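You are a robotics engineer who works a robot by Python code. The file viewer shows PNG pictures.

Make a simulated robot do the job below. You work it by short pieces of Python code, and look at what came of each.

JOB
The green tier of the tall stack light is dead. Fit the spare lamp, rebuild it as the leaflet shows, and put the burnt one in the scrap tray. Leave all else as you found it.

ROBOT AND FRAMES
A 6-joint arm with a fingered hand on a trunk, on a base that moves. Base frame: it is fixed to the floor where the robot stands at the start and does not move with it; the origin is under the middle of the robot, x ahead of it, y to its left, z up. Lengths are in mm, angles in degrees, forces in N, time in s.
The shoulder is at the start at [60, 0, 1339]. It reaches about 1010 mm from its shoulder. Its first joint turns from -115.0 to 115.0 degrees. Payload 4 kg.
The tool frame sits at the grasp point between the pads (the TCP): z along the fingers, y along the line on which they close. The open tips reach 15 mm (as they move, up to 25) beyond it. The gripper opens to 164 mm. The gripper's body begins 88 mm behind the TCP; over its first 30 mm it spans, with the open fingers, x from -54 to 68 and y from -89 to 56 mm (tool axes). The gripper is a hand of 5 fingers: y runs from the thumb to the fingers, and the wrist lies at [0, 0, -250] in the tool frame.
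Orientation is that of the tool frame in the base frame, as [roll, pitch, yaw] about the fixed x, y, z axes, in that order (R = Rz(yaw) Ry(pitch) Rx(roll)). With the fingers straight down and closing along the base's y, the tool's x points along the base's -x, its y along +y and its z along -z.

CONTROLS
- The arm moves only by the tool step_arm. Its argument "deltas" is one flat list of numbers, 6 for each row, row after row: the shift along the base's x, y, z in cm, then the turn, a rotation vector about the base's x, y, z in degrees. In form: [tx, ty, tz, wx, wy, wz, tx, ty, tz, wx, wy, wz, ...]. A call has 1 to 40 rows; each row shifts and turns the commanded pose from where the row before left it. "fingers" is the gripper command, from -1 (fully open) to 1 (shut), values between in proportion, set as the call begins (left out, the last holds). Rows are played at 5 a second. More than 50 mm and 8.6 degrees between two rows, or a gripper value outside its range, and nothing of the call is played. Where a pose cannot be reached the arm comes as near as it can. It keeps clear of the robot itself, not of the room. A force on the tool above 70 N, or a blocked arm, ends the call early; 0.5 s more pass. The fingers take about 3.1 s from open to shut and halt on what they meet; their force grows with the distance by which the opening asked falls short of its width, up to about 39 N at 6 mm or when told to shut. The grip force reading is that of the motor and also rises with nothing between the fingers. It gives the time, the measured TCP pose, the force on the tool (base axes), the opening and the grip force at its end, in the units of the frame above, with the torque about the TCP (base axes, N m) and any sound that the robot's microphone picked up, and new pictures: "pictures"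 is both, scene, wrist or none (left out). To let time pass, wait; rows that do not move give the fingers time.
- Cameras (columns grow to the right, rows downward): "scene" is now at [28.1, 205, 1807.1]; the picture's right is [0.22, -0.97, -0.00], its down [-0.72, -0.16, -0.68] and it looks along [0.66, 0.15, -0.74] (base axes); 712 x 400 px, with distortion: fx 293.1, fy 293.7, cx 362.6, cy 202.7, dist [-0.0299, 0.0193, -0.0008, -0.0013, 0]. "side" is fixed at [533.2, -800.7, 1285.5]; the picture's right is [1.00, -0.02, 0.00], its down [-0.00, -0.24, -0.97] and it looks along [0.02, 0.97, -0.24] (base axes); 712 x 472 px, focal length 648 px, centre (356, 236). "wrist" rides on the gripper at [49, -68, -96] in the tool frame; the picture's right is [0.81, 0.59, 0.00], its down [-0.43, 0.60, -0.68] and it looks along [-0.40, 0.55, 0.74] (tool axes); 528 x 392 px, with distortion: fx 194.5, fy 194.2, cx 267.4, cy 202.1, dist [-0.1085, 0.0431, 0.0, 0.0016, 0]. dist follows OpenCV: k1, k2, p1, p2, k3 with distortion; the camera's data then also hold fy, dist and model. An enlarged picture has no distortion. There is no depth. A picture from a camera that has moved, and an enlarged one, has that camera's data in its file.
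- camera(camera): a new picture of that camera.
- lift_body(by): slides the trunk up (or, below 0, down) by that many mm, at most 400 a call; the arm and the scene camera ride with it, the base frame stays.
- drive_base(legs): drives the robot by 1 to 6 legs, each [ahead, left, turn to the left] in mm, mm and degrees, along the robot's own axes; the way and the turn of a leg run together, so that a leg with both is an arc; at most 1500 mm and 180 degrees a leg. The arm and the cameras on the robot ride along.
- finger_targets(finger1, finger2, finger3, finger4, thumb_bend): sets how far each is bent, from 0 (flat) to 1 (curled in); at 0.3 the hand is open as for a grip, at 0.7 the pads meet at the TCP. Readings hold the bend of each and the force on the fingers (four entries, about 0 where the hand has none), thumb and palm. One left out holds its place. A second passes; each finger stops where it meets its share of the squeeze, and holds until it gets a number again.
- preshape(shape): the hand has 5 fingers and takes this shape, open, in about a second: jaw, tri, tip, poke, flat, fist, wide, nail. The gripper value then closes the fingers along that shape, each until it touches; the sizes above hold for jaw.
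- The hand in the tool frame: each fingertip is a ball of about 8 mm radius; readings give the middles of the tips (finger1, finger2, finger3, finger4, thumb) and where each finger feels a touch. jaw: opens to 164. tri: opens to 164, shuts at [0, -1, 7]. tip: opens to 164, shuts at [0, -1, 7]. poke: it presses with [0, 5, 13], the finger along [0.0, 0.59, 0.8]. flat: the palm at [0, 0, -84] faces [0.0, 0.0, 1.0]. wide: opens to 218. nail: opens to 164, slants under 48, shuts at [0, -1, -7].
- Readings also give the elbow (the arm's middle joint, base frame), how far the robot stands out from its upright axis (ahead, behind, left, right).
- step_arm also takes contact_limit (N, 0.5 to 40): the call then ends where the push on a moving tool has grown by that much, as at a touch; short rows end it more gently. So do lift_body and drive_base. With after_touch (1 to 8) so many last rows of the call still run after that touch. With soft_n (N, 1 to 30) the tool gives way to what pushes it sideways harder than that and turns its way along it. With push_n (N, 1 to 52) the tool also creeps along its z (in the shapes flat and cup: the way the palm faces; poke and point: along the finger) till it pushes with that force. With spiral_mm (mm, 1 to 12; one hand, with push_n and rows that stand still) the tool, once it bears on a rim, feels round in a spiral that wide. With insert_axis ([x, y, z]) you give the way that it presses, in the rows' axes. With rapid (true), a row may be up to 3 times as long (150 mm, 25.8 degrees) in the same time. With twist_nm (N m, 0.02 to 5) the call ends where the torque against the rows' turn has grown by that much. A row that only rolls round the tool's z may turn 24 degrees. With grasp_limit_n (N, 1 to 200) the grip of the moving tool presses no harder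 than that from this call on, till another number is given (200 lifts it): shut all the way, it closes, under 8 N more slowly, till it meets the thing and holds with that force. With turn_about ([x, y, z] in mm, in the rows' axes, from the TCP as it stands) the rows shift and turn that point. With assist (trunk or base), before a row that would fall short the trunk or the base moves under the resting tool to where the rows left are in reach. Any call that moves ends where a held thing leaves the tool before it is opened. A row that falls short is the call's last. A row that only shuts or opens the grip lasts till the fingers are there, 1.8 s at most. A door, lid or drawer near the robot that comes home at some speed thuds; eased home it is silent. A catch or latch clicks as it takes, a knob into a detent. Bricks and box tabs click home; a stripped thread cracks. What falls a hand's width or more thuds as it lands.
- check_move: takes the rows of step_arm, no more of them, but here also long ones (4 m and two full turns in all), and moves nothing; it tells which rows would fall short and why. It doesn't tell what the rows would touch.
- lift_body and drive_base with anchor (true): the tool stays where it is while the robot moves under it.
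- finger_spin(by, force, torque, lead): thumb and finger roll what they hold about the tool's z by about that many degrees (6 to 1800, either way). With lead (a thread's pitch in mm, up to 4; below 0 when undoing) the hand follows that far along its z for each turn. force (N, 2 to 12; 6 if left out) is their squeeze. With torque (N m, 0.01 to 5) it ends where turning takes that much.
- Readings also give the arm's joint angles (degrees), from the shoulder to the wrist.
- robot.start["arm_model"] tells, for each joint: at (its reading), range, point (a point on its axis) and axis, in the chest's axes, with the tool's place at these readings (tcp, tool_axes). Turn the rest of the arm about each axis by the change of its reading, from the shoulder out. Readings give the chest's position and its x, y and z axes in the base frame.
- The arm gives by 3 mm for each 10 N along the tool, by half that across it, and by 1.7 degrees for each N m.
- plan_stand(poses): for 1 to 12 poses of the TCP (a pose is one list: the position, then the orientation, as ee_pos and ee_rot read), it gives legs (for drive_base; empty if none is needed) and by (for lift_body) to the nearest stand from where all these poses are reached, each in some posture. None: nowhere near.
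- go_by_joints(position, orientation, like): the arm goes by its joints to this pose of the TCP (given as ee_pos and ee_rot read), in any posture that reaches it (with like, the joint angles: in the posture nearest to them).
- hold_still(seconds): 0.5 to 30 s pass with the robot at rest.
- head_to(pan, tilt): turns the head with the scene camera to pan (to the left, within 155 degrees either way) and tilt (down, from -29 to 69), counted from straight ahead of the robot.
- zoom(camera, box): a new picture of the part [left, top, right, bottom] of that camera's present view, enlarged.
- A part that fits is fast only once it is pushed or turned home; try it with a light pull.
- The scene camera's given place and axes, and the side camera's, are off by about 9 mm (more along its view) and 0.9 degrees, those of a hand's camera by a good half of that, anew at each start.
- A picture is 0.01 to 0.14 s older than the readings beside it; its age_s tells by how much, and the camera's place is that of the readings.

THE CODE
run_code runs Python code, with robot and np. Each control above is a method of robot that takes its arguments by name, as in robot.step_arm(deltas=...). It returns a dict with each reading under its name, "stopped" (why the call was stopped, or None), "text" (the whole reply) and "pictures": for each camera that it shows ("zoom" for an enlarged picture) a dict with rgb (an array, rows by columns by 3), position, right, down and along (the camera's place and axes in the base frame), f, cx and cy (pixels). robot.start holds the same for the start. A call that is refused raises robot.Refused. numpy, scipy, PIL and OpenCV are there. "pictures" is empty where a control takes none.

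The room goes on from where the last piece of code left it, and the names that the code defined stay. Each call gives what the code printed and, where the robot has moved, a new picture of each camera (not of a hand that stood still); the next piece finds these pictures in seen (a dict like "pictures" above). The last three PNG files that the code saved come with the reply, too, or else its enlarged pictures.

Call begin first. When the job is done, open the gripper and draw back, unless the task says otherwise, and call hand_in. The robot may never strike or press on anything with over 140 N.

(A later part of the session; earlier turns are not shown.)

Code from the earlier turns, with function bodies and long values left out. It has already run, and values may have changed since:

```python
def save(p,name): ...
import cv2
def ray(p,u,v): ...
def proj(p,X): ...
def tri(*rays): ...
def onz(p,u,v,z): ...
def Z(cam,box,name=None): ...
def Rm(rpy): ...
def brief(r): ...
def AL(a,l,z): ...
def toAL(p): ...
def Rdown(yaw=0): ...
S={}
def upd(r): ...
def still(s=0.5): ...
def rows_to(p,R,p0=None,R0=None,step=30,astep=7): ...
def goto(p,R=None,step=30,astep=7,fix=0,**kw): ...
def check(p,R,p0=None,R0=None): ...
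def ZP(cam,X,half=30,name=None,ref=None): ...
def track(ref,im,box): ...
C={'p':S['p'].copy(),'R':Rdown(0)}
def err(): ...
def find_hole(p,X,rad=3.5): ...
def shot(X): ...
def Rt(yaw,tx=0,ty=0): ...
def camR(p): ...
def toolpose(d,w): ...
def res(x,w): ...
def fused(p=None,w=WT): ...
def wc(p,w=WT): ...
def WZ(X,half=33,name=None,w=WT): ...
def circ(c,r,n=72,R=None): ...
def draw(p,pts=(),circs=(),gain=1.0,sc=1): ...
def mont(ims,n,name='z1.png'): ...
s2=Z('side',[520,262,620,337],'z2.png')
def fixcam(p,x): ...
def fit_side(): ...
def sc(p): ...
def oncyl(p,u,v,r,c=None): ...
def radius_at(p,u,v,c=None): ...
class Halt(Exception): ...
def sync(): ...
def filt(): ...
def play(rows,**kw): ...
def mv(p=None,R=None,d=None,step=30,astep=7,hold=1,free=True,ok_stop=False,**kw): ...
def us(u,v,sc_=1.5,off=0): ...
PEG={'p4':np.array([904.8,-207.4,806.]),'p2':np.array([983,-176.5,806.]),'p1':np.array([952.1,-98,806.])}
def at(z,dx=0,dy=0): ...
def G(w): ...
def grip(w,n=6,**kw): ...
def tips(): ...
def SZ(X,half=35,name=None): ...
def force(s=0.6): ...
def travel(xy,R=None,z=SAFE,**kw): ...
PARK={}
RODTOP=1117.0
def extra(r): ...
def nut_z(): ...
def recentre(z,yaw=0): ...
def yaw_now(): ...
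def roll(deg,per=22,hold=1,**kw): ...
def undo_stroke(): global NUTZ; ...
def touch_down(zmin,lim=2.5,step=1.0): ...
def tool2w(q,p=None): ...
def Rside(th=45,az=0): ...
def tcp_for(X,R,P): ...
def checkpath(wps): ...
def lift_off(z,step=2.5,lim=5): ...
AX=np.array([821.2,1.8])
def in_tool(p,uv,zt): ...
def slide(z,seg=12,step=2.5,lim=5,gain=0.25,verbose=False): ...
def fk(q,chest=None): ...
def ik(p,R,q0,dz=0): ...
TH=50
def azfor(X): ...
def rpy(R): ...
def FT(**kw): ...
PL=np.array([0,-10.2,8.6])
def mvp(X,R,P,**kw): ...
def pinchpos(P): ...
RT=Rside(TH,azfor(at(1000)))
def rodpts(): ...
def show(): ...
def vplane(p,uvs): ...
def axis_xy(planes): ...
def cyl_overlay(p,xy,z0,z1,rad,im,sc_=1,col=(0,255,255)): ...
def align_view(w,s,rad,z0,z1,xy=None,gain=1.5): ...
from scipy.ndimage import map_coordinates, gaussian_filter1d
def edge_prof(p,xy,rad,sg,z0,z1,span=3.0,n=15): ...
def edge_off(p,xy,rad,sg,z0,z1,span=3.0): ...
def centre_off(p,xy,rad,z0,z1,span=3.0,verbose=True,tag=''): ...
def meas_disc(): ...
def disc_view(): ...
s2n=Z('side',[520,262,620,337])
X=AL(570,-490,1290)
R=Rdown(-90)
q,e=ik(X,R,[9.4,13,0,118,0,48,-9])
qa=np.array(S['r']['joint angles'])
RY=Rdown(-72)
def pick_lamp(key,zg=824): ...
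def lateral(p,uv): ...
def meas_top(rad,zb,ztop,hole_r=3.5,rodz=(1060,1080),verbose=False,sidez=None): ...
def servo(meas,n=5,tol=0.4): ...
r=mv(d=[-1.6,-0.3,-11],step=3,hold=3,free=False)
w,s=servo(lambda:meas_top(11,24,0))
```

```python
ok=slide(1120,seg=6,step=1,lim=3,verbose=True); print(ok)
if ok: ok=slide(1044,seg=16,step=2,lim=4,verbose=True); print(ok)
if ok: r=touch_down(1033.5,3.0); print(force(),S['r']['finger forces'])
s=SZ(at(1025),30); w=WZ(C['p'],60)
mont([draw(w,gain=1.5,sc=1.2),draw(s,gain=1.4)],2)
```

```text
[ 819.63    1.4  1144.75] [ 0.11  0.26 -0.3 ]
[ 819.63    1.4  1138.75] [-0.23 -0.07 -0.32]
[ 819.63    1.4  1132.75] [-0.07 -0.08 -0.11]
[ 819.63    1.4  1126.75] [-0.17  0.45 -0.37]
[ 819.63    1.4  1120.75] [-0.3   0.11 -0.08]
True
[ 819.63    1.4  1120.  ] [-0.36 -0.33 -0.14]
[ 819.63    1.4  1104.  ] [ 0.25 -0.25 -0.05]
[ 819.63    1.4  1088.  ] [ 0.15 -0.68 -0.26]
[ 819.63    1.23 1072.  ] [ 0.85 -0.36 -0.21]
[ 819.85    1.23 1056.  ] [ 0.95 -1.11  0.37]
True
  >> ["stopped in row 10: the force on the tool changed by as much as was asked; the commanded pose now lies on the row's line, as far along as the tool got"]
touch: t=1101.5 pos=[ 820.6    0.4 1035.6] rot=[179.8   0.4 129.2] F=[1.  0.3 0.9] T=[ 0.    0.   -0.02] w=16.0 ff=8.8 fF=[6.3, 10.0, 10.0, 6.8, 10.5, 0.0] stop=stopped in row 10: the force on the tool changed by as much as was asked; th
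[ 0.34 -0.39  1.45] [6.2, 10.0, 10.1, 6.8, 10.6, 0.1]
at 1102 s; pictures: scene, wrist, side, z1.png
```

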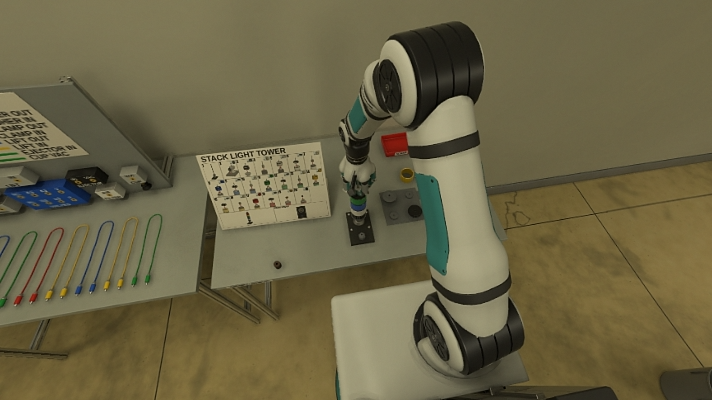

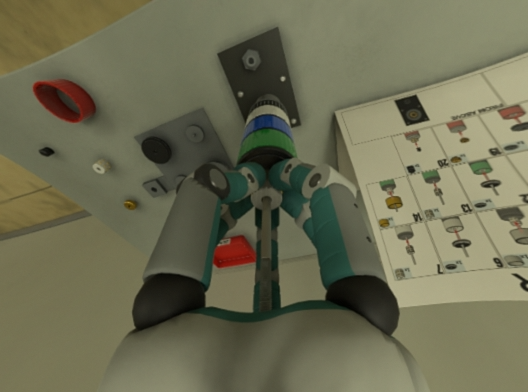

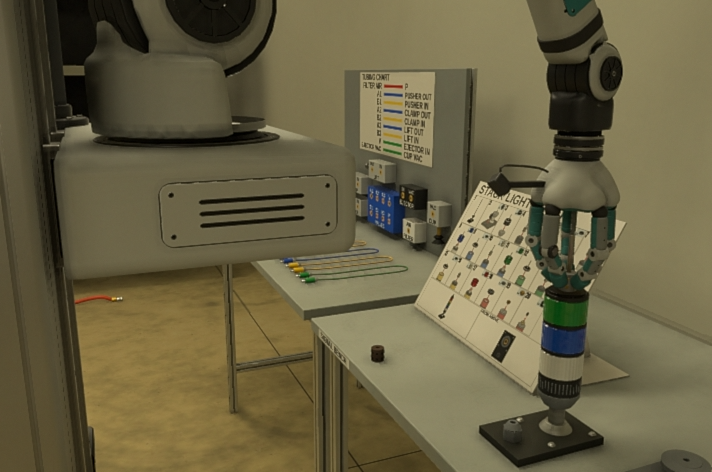

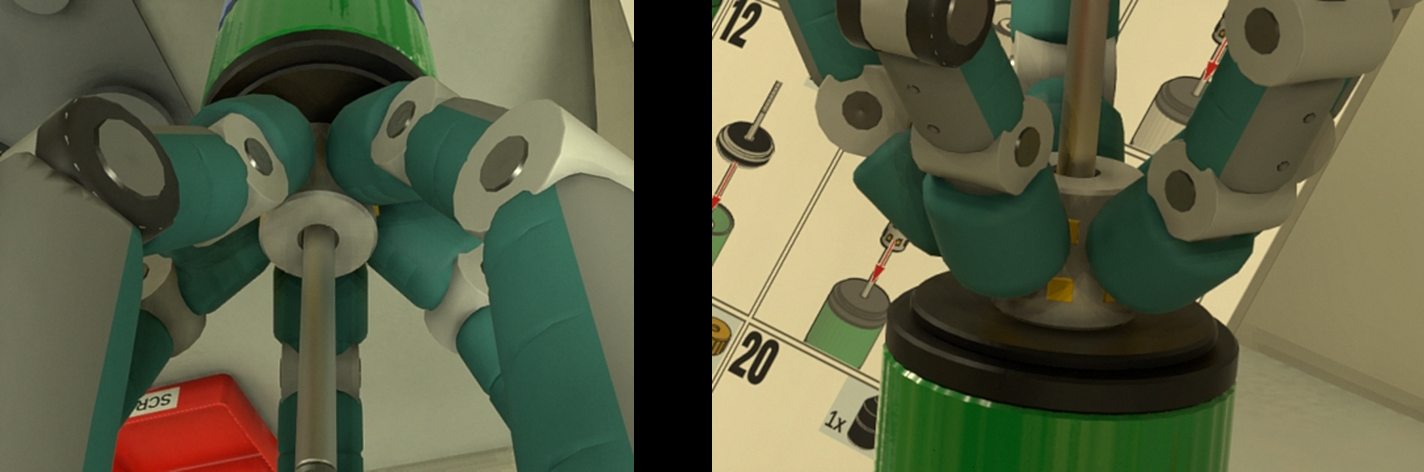

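```python
r=grip(44,4); r=mv(at(1100),step=5,contact_limit=4)
def find_ring(p,X,rad,span=5):
    """fit circle centre in plane z by edge strength"""
    img=cv2.GaussianBlur(p['rgb'].astype(np.float32),(0,0),1.0); t=np.linspace(0,2*np.pi,90,endpoint=False); U=np.c_[np.cos(t),np.sin(t),0*t]
    def score(c,rad):
        a=proj(p,c+U*(rad-0.35)); b=proj(p,c+U*(rad+0.35))
        A_=np.stack([map_coordinates(img[...,k],[a[:,1],a[:,0]],order=1) for k in range(3)],-1); B_=np.stack([map_coordinates(img[...,k],[b[:,1],b[:,0]],order=1) for k in range(3)],-1)
        return np.mean(np.minimum(np.linalg.norm(A_-B_,axis=1),25))
    best=max(((score(X+[dx,dy,0],rad),dx,dy) for dx in np.arange(-span,span+.01,.3) for dy in np.arange(-span,span+.01,.3)))
    return X+[best[1],best[2],0],best[0]
def hover_ring(X,rad,zh=872,half=60):
    travel(X,RY); grip(76,4); mv(np.r_[X[:2],zh],hold=2)
    b=WZ(X-[0,0,5],half); Xn,sc_=find_ring(b,X,rad); print('ring',Xn,'was',X,sc_); return Xn,b
Xn,b=hover_ring(np.r_[PARK['yellow'][:2],831.5],27.2); ringim=draw(b,[Xn],[(Xn,27.2)],gain=1.5,sc=1.2)
assert np.linalg.norm(Xn[:2]-PARK['yellow'][:2])<4
mv(np.r_[Xn[:2],828.5],step=4,hold=2,contact_limit=3)
r=grip(0,8,grasp_limit_n=8); print(brief(r),force(),tips().mean(0))
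mv(d=[0,0,20],step=3); r=travel(Xn); travel(AX,RY,step=20); r=mv(at(1150),step=8); r=mv(at(1046),step=4,hold=3,contact_limit=3); print(brief(r),err())
def meas_lens(zb,zdisc,verbose=True):
    zt=C['p'][2]; w=WZ(at(zt-22),75); s=SZ(at(zt-25),36)
    lo,n1=centre_off(s,AX,28,zt-zb+1.5,zt-zb+5,3,verbose,'side lens'); do,_=centre_off(s,AX,27.8,zdisc-4.5,zdisc-1.5,3,verbose,'side disc')
    lw,n2=centre_off(w,AX,27,zt-zb+30.5,zt-zb+31.5,3,verbose,'wrist lens top'); rw,_=centre_off(w,AX,3,zt+20,zt+35,2,verbose,'wrist rod')
    b_=np.array([lo-do,lw-rw]); return np.linalg.solve(np.array([n1,n2]),b_),b_,w,s
dlt,b_,w,s=meas_lens(28.5,1009.4); print(dlt,b_)
mont([ringim,draw(w,gain=1.5,sc=1.2),draw(s,gain=1.4)],2)
```

```text
ring [1073.11 -154.1   831.5 ] was [1072.71 -152.4   831.5 ] 22.906435
t=1121.3 pos=[1072.8 -154.2  830. ] rot=[179.9  -0.3 129.3] F=[ 0.2 -0.1 -0.4] T=[ 0.    0.   -0.01] w=49.0 ff=8.2 fF=[7.4, 7.1, 7.6, 6.4, 8.2, 0.1] stop=None [-0.36  0.13  0.19] [-0.72  0.5   6.38]
t=1138.8 pos=[ 821.3    3.6 1044.7] rot=[179.9  -0.1 129.3] F=[-0.2 -0.8  0.1] T=[ 0.   -0.01 -0.01] w=50.7 ff=7.5 fF=[7.0, 7.6, 8.6, 7.7, 7.4, 0.0] stop=None e=[ 0.09  1.53 -1.11] er=[ 0.08 -0.01  0.06]
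side lens L (-1.65, 8.2) R (-0.25, 1.9) mid -0.95 dr 0.7
side disc L (0.1, 12.5) R (0.3, 9.5) mid 0.2 dr 0.1
wrist lens top L (-0.9, 12.0) R (-1.05, 3.3) mid -0.98 dr -0.08
wrist rod L (0.05, 5.1) R (-0.1, 5.0) mid -0.03 dr -0.08
[-0.89  0.92] [-1.15 -0.95]
at 1139 s; pictures: scene, wrist, side, z1.png
```

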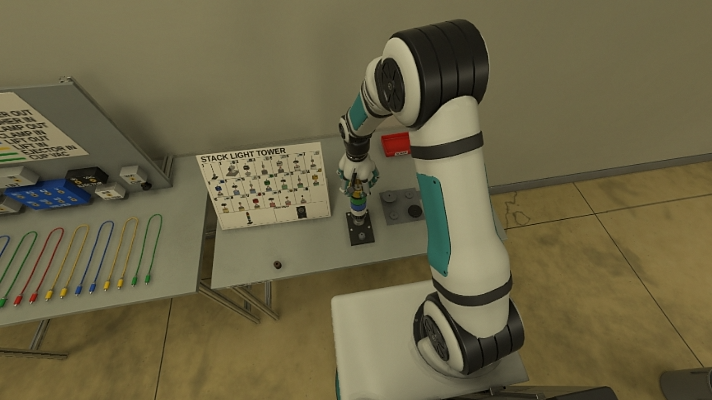

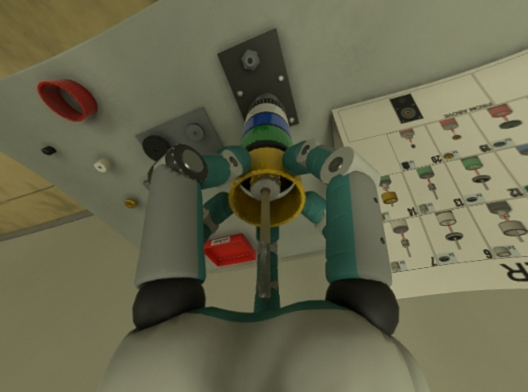

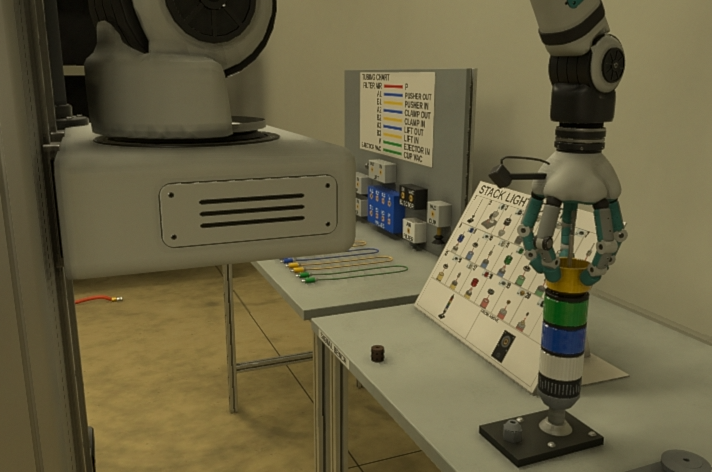

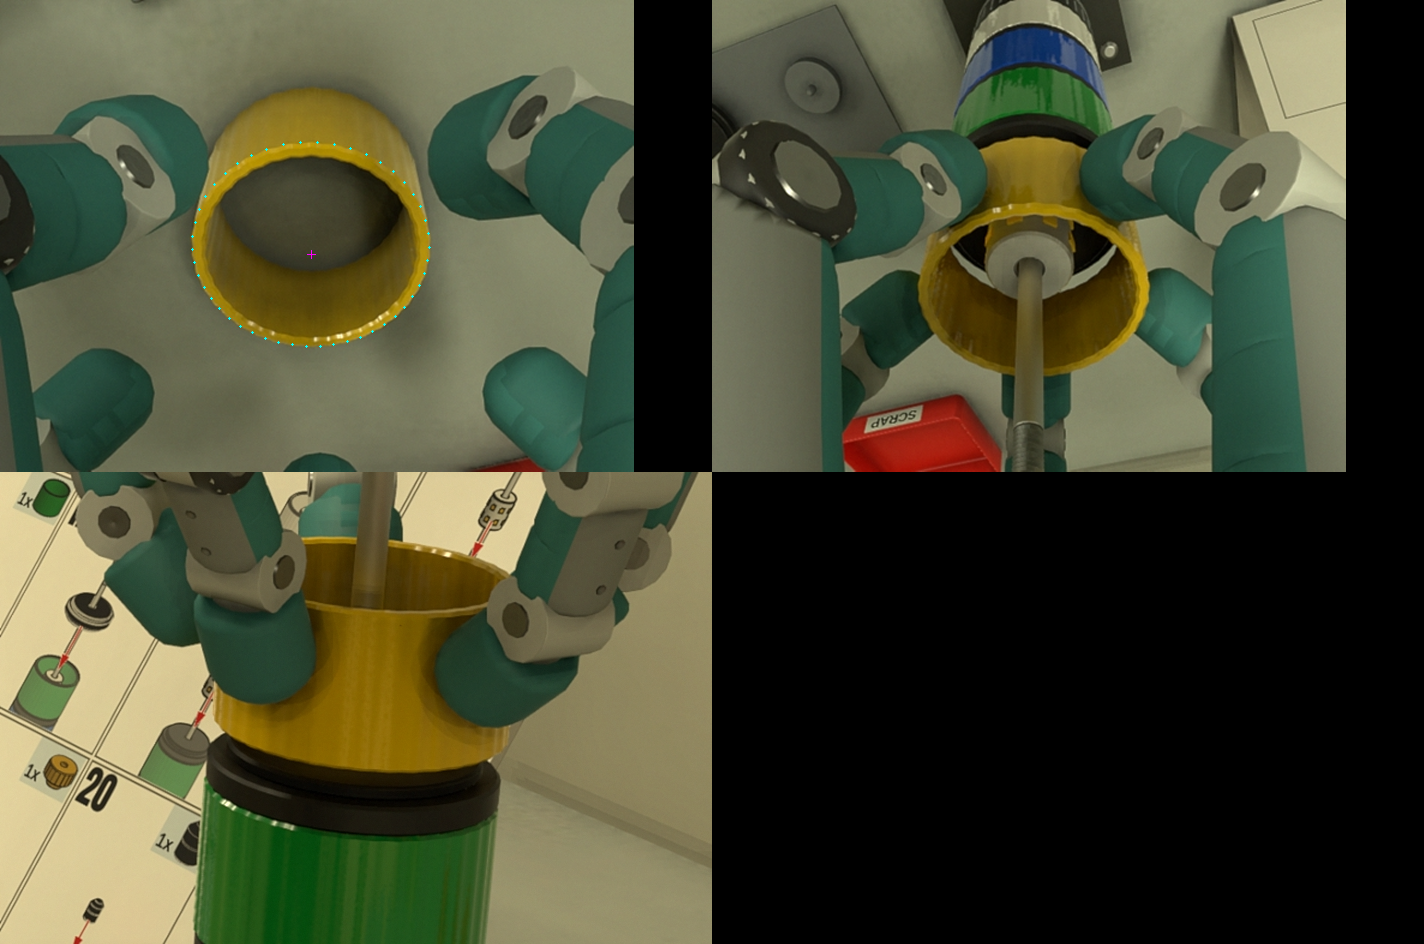

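```python
r=mv(d=[-1.0,-0.9,-1],hold=2,free=False)
r=touch_down(1034,3.5); print(force(),S['r']['finger forces'])
s=SZ(at(1020),36); w=WZ(at(1020),75)
mont([draw(w,gain=1.5,sc=1.2),draw(s,gain=1.4)],2)
```

```text
>> ["stopped in row 9: the force on the tool changed by as much as was asked; the commanded pose now lies on the row's line, as far along as the tool got"]
touch: t=1141.9 pos=[ 820.2    0.8 1037.9] rot=[179.9  -0.1 129.3] F=[ 0.2 -0.8  1.2] T=[-0.04 -0.02  0.  ] w=50.6 ff=8.1 fF=[6.6, 6.1, 7.1, 6.3, 6.6, 0.0] stop=stopped in row 9: the force on the tool changed by as much as was asked; the
[ 0.3  -0.49  0.95] [6.6, 6.1, 7.1, 6.4, 6.5, 0.0]
at 1142 s; pictures: scene, wrist, side, z1.png
```

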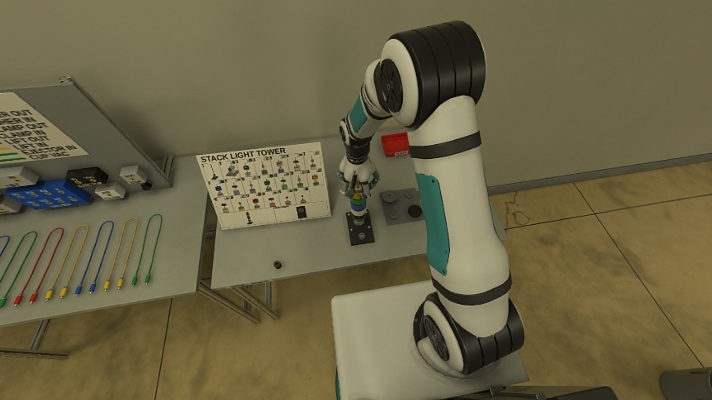

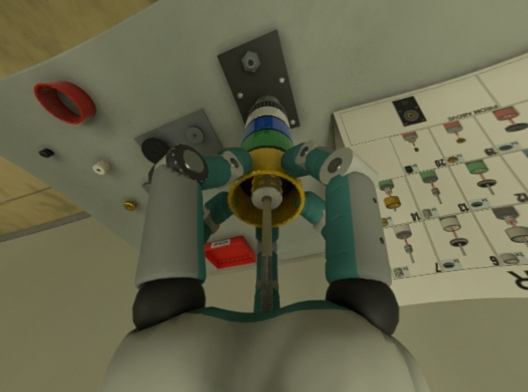

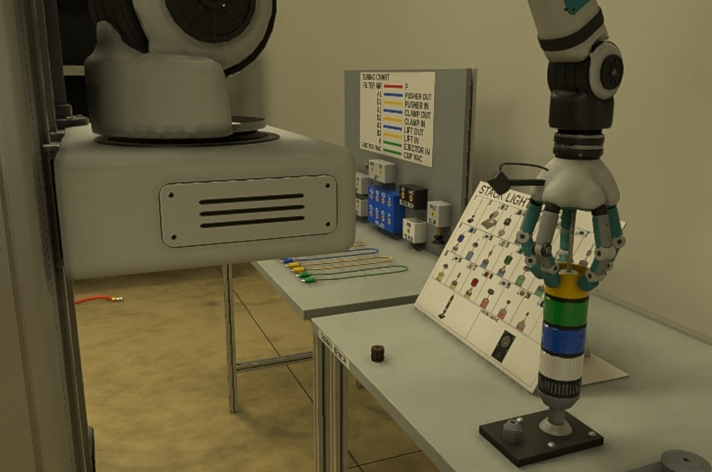

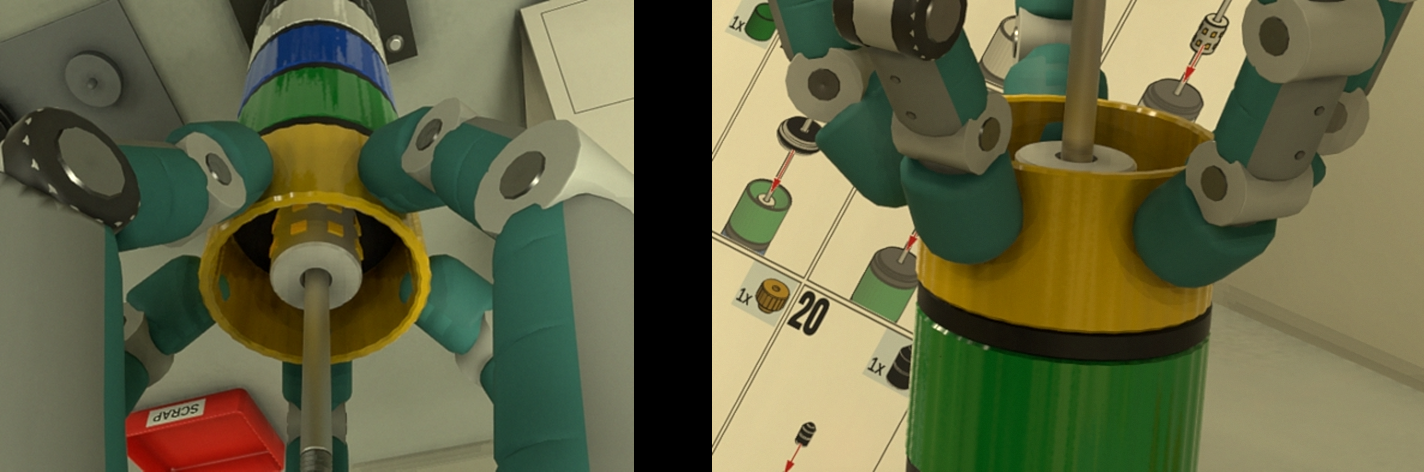

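```python
r=grip(76,4); r=mv(at(1100),step=5,contact_limit=4)
X=np.r_[PEG['p4'][:2],821.5]
Xn,b=hover_ring(X,24.3,zh=865,half=50); ringim=draw(b,[Xn],[(Xn,24.3)],gain=2,sc=1.2)
assert np.linalg.norm(Xn[:2]-X[:2])<3
mv(np.r_[Xn[:2],823],step=4,hold=2,contact_limit=3)
r=grip(0,8,grasp_limit_n=7); print(brief(r),force(),tips().mean(0))
mv(d=[0,0,16],step=2,free=False,contact_limit=4); r=travel(Xn,step=20); print(brief(r)); travel(AX,RY,step=20); r=mv(at(1137),step=5,hold=3); print(brief(r),err())
w=WZ(at(1125),62); s=SZ(at(1122),30)
i1=draw(w,[at(C['p'][2]-1.5),at(1087),at(1060)],gain=2.2,sc=1.2); i2=draw(s,[at(C['p'][2]-1.5),at(RODTOP)],gain=1.8)
mont([ringim,i1,i2],2)
```

```text
ring [ 906.39 -207.04  821.5 ] was [ 904.79 -206.54  821.5 ] 17.101748
t=1160.4 pos=[ 905.6 -208.3  822.1] rot=[-179.8    0.   129.2] F=[-0.3 -1.1 -0.3] T=[-0.03  0.02  0.01] w=49.9 ff=6.7 fF=[5.8, 7.8, 6.1, 6.5, 7.8, 0.0] stop=None [-0.7   0.    0.05] [ 0.04 -0.6   6.54]
t=1167.5 pos=[ 906.5 -207.9 1185.2] rot=[-179.9    0.   129.2] F=[ 0.  -0.1 -0.5] T=[0.03 0.   0.01] w=50.6 ff=7.4 fF=[6.2, 7.1, 6.8, 5.9, 8.6, 0.0] stop=None
t=1173.6 pos=[ 822.     3.3 1137. ] rot=[180.    0.  129.3] F=[-0.1 -0.4 -0.4] T=[-0.04 -0.01 -0.02] w=50.0 ff=6.7 fF=[6.0, 7.3, 6.8, 6.0, 8.0, 0.0] stop=None e=[0.68 1.27 0.  ] er=[0.   0.   0.07]
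at 1174 s; pictures: scene, wrist, side, z1.png
```

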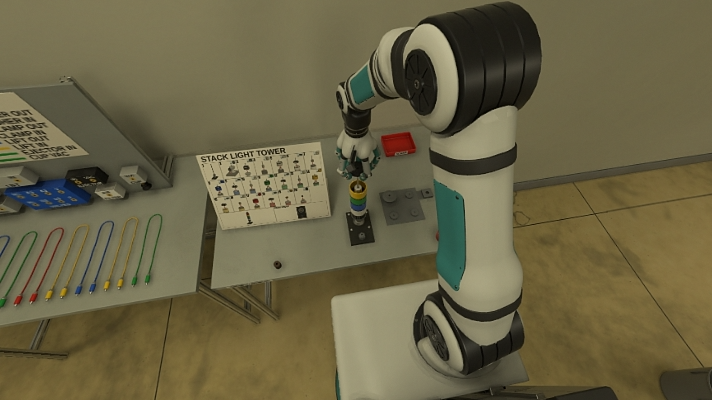

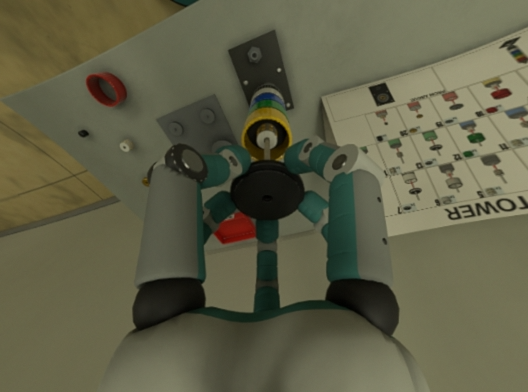

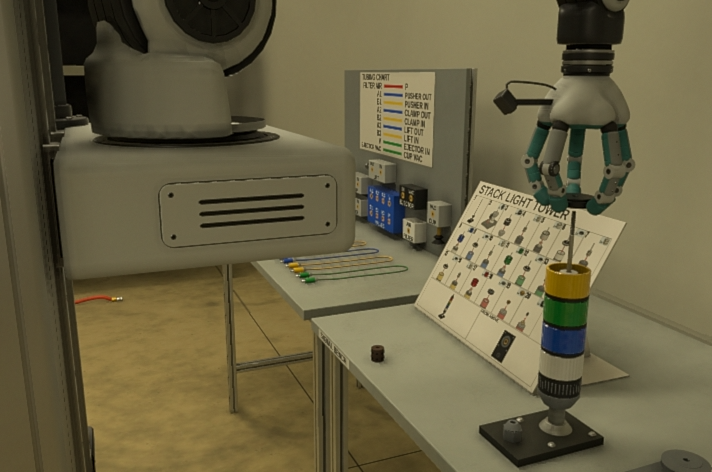

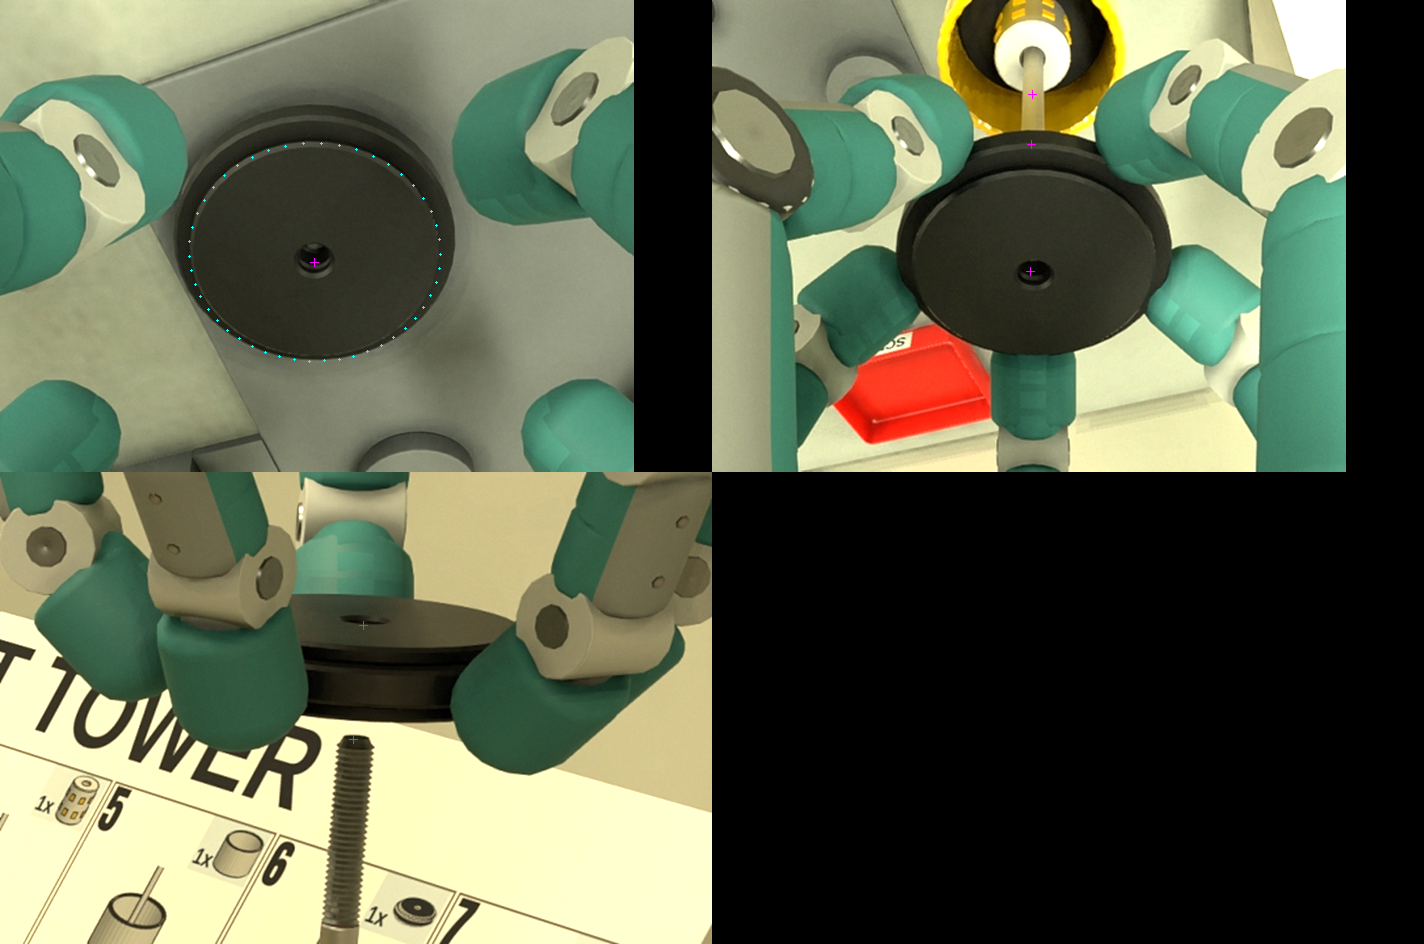

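```python
r=mv(d=[-0.25,-0.7,-2],hold=2,free=False)
ok=slide(1115,seg=5,step=1,lim=2.5,verbose=True); print(ok)
if ok: ok=slide(1062,seg=18,step=2,lim=3.5,verbose=True); print(ok)
if ok: r=touch_down(1048,3.0); print(force(),S['r']['finger forces'])
s=SZ(C['p']-[0,0,10],30); w=WZ(C['p'],60)
mont([draw(w,gain=2,sc=1.2),draw(s,gain=1.6)],2)
```

```text
[ 821.07    1.33 1135.  ] [ 0.14 -0.08 -0.47]
[ 821.07    1.33 1130.  ] [ 0.    0.15 -0.27]
  >> ["stopped in row 4: the force on the tool changed by as much as was asked; the commanded pose now lies on the row's line, as far along as the tool got"]
stop at t=1178.1 pos=[ 822.1    1.3 1127.4] rot=[180.    0.  129.4] F=[0.5 1.2 0.4] T=[ 0.   -0.03  0.03] w=50.6 ff=7.0 fF=[5.9,
False
at 1178 s; pictures: scene, wrist, side, z1.png
```

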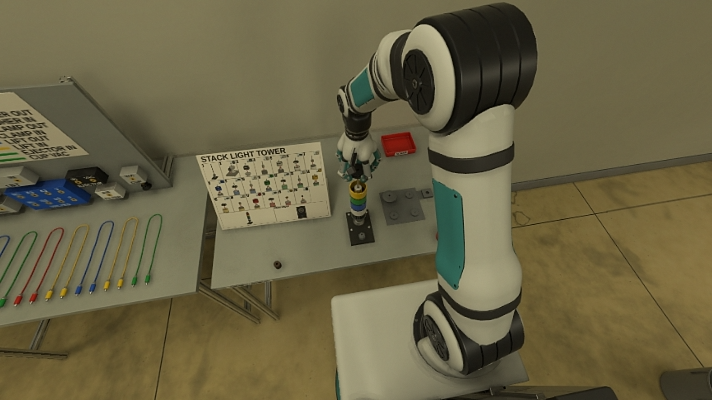

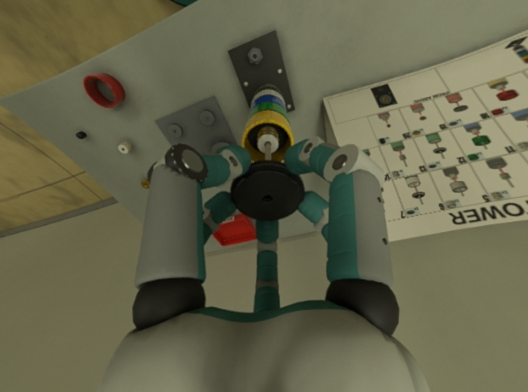

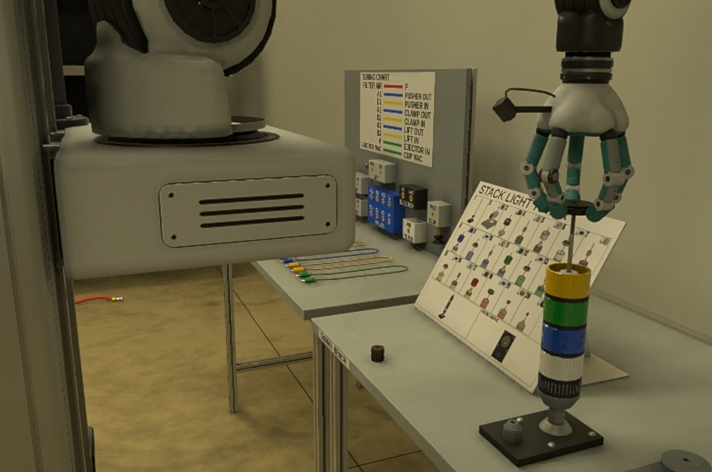

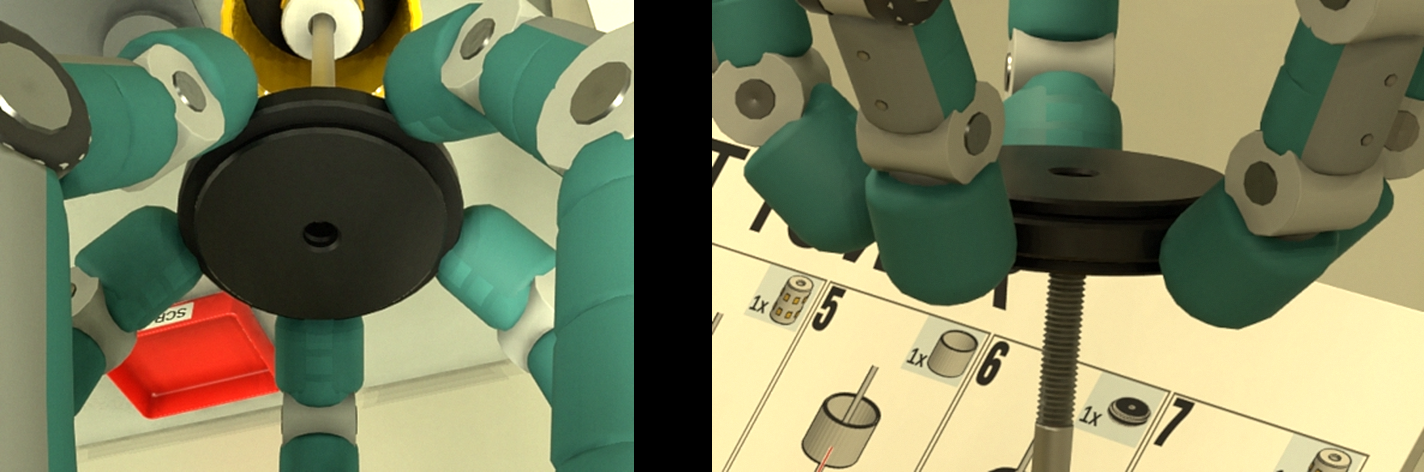

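```python
print(force(1.0))
r=mv(d=[0,0.4,0],hold=2,free=False); print(force(1.0))
ok=slide(1115,seg=4,step=1,lim=4,verbose=True); print(ok,force())
```

```text
[0.47 0.88 0.45]
[ 0.14 -0.1   0.16]
[ 821.07    1.73 1127.4 ] [ 0.57 -0.11  0.26]
[ 821.07    1.73 1123.4 ] [0.28 1.79 0.24]
[ 821.07    2.18 1119.4 ] [2.26 0.76 0.82]
[ 821.64    2.37 1115.4 ] [-0.52  0.05  0.03]
True [0.41 0.23 0.02]
at 1188 s; pictures: scene, wrist, side
```

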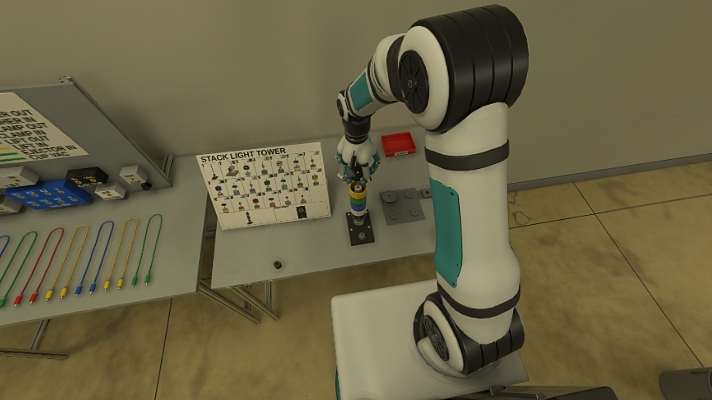

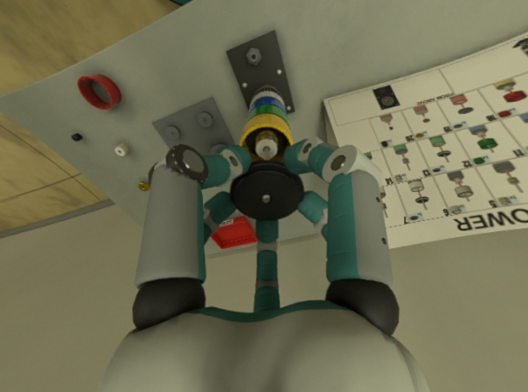

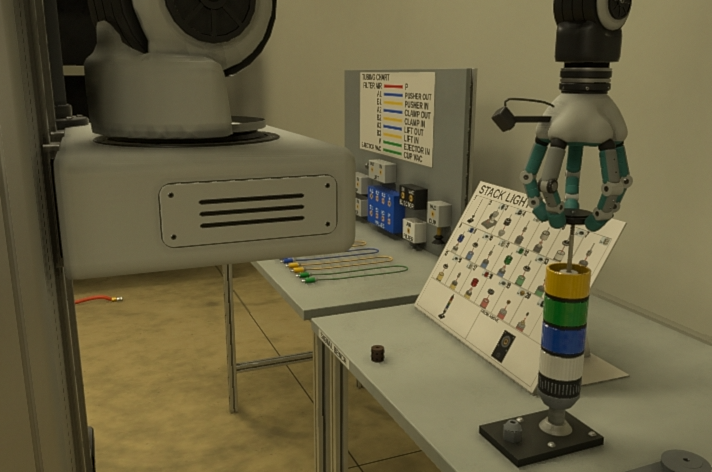

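```python
ok=slide(1060,seg=14,step=2,lim=4,verbose=True); print(ok)
assert ok
r=touch_down(1047,3.0); print(force(),S['r']['finger forces'])
s=SZ(C['p']-[0,0,10],30)
assert C['p'][2]<1057
r=grip(76,4); r=mv(at(1120),step=5,contact_limit=4)
s2n=Z('side',[520,255,620,330]); s2o=Z('side',[520,262,620,337])
mont([draw(s,gain=1.6),draw(s2n,gain=1.5),draw(s2,gain=1.5),draw(s2o,gain=1.5)],2)
```

```text
[ 821.64    2.37 1115.  ] [ 0.1  -0.09 -0.12]
[ 821.64    2.37 1101.  ] [-0.1  -0.35 -0.68]
[ 821.64    2.37 1087.  ] [-0.12  0.7  -0.21]
[ 821.64    2.54 1073.  ] [ 0.11 -1.83  0.37]
True
  >> ["stopped in row 11: the force on the tool changed by as much as was asked; the commanded pose now lies on the row's line, as far along as the tool got"]
touch: t=1200.7 pos=[ 820.7    2.  1050.8] rot=[-179.9    0.   129.4] F=[ 0.  -0.8  2.1] T=[-0.03  0.01  0.04] w=48.7 ff=7.6 fF=[5.4, 6.4, 5.8, 5.9, 6.4, 0.0] stop=stopped in row 11: the force on the tool changed by as much as was asked;
[ 0.17 -0.17  1.35] [5.5, 6.6, 6.0, 6.0, 6.3, 0.0]
at 1207 s; pictures: scene, wrist, side, z1.png
```

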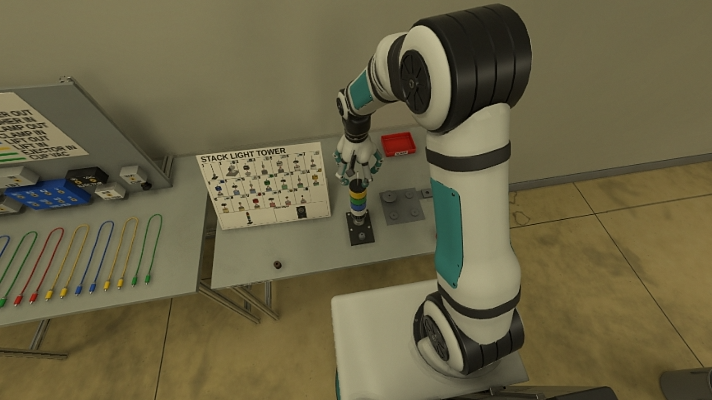

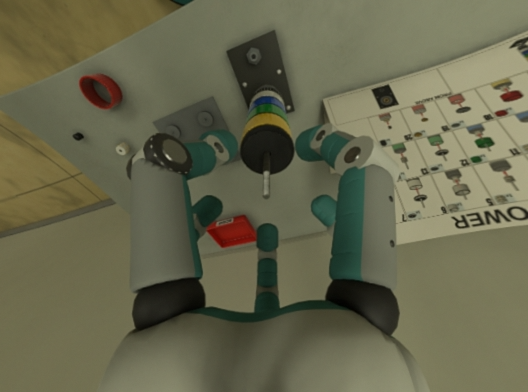

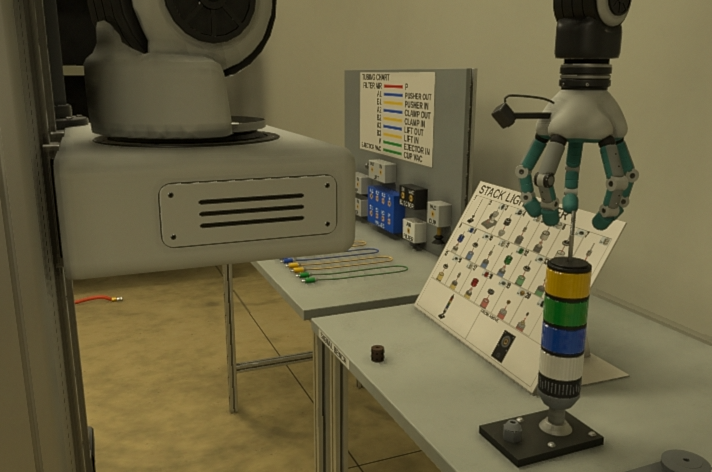

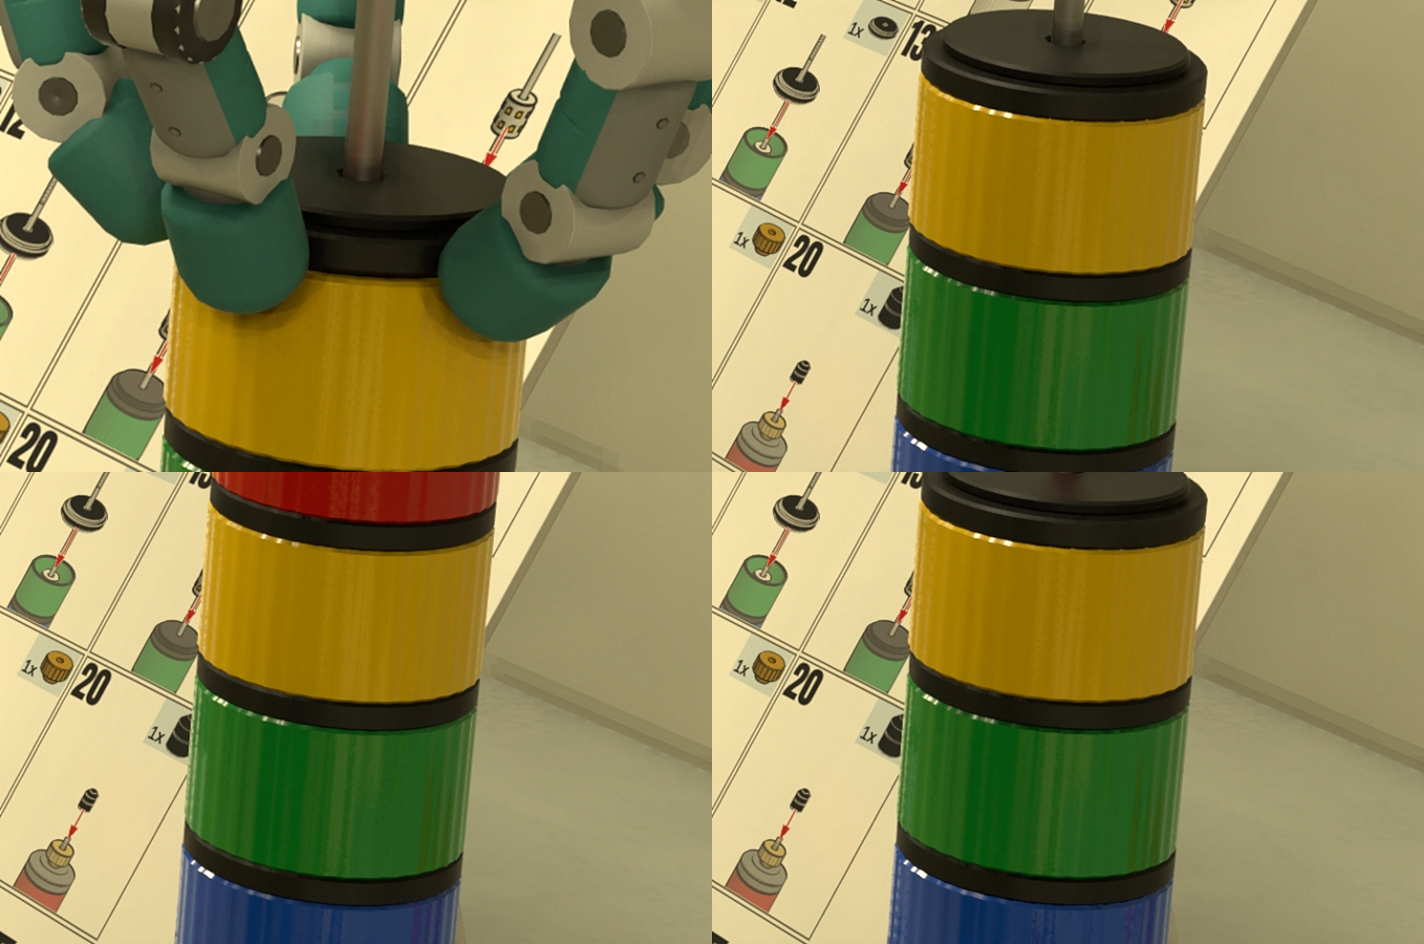

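```python
pick_lamp('redlamp')
travel(AX,RY,step=20); r=mv(at(1145),step=6,hold=3); print(err())
print(meas_top(11,24,0,verbose=True,rodz=(1066,1082))[:2])
w,s=servo(lambda:meas_top(11,24,0,rodz=(1066,1082)))
align_view(w,s,11,C['p'][2]-24,C['p'][2])
```

```text
lamp at [ 946.63 -341.68  823.6 ] was [ 947.46 -341.86  824.  ] 3.121681119532791
t=1221.2 pos=[ 946.5 -341.1  825.1] rot=[180.   -0.1 129.3] F=[-0.3  0.4 -0.4] T=[-0.01 -0.02 -0.02] w=17.0 ff=9.1 fF=[7.7, 8.6, 7.8, 8.2, 8.7, 0.1] stop=None [-0.18  0.17 -0.09]
t=1227.1 pos=[ 948.2 -341.9 1184. ] rot=[180.   -0.1 129.3] F=[-1.1 -0.3 -0.5] T=[-0.03  0.02  0.01] w=18.0 ff=9.3 fF=[8.3, 9.3, 7.3, 9.2, 9.1, 0.0] stop=None
e=[-1.44 -0.08 -0.08] er=[ 0.   -0.    0.07]
side rod L (0.6, 12.5) R (0.1, 13.1) mid 0.35 dr -0.25
side part L (0.1, 12.3) R (0.9, 4.6) mid 0.5 dr 0.4
wrist rod L (0.15, 2.9) R (0.1, 3.1) mid 0.12 dr -0.02
hole [260.72 251.22] 2.8504568130950045 0.8713124544684872
(array([-0.11, -0.75]), array([0.15, 0.75]))
0 [ 820.94    1.78 1144.98] [-0.11 -0.75] [0.15 0.75]
1 [ 821.03    2.39 1144.98] [ 0.84 -0.16] [0.85 0.2 ]
2 [ 820.36    2.52 1144.98] [0.74 0.22] [ 0.63 -0.19]
3 [ 819.76    2.34 1144.98] [-0.21  0.44] [-0.35 -0.45]
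4 [ 819.93    1.99 1144.98] [-0.14 -0.23] [-0.05  0.23]
at 1238 s; pictures: scene, wrist, side, z1.png
```

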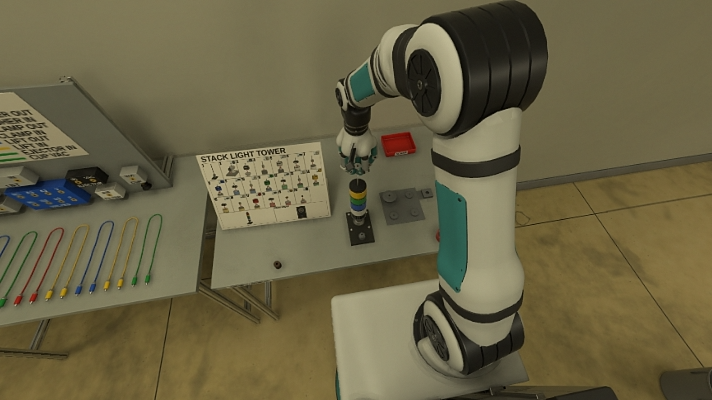

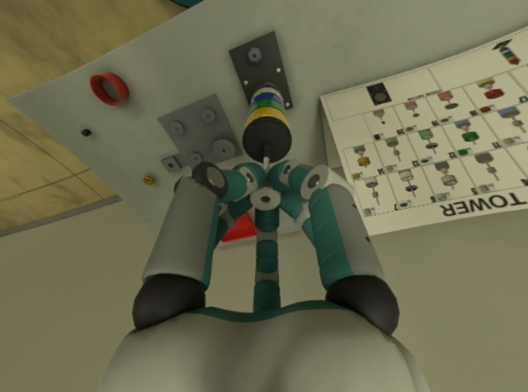

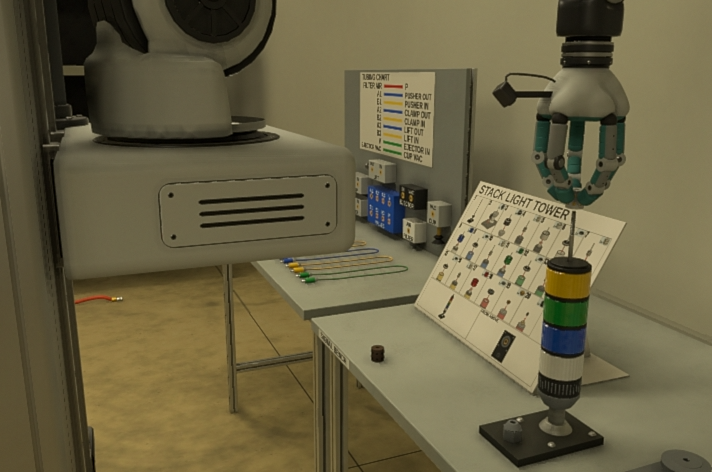

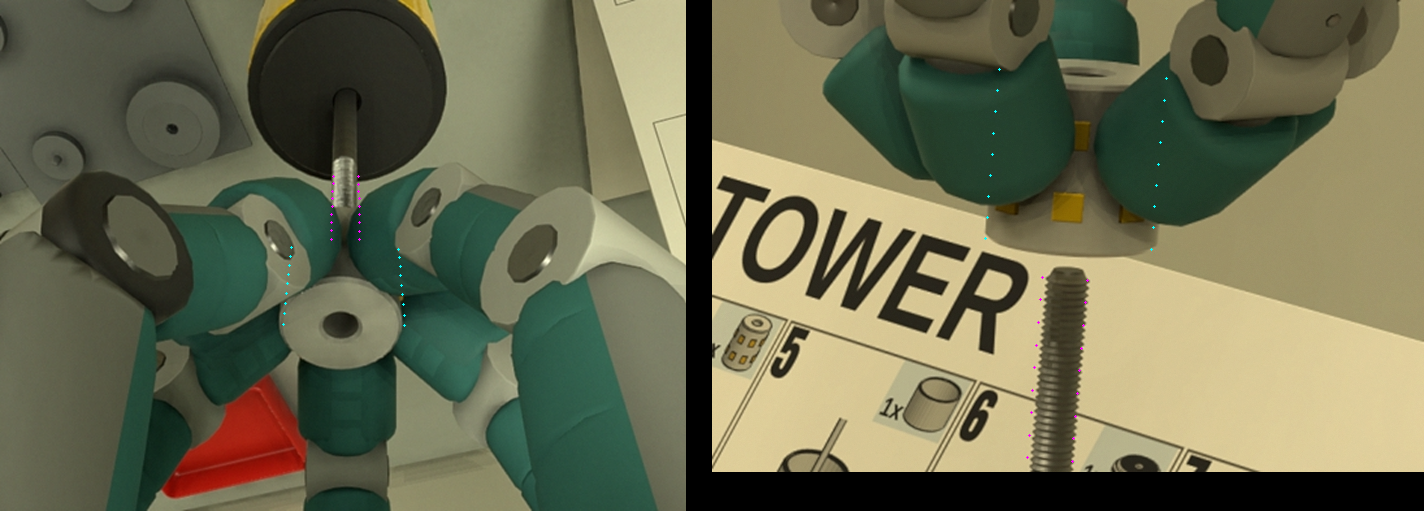

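```python
ok=slide(1120,seg=6,step=1,lim=3.5,verbose=True); print(ok); assert ok
ok=slide(1082,seg=14,step=2,lim=4,verbose=True); print(ok); assert ok
r=touch_down(1069,3.0); print(force(),S['r']['finger forces']); assert 1071<C['p'][2]<1078
r=grip(44,4); r=mv(at(1135),step=5,contact_limit=4); s_l=SZ(at(1062),30)
X=np.r_[PARK['red'][:2]+[2.5,0],831.5]
Xn,b=hover_ring(X,27.2); ringim=draw(b,[Xn],[(Xn,27.2)],gain=1.5,sc=1.2)
mont([draw(s_l,gain=1.4),ringim],2)
```

```text
[ 819.93    1.99 1144.98] [ 0.   -0.03 -0.29]
[ 819.93    1.99 1138.98] [ 0.4  -0.29 -0.15]
[ 819.93    1.99 1132.98] [ 0.01  0.31 -0.29]
[ 819.93    1.99 1126.98] [0.36 0.35 0.15]
[ 819.93    1.99 1120.98] [ 0.43  0.03 -0.01]
True
[ 819.93    1.99 1120.  ] [ 0.19 -0.02 -0.34]
[ 819.93    1.99 1106.  ] [ 0.31  0.05 -0.2 ]
[ 819.93    1.99 1092.  ] [ 0.4   0.58 -0.3 ]
True
  >> ["stopped in row 12: the force on the tool changed by as much as was asked; the commanded pose now lies on the row's line, as far along as the tool got"]
touch: t=1257.0 pos=[ 820.1    2.9 1074. ] rot=[180.    0.  129.3] F=[0.5 0.4 1.4] T=[ 0.   -0.03  0.02] w=18.2 ff=9.3 fF=[7.5, 10.4, 7.6, 10.5, 8.6, 0.0] stop=stopped in row 12: the force on the tool changed by as much as was asked; the
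[ 0.27 -0.23  1.01] [7.1, 10.2, 7.7, 10.5, 8.6, 0.0]
ring [ 822.59 -325.58  831.5 ] was [ 821.89 -325.98  831.5 ] 22.631817
at 1271 s; pictures: scene, wrist, side, z1.png
```

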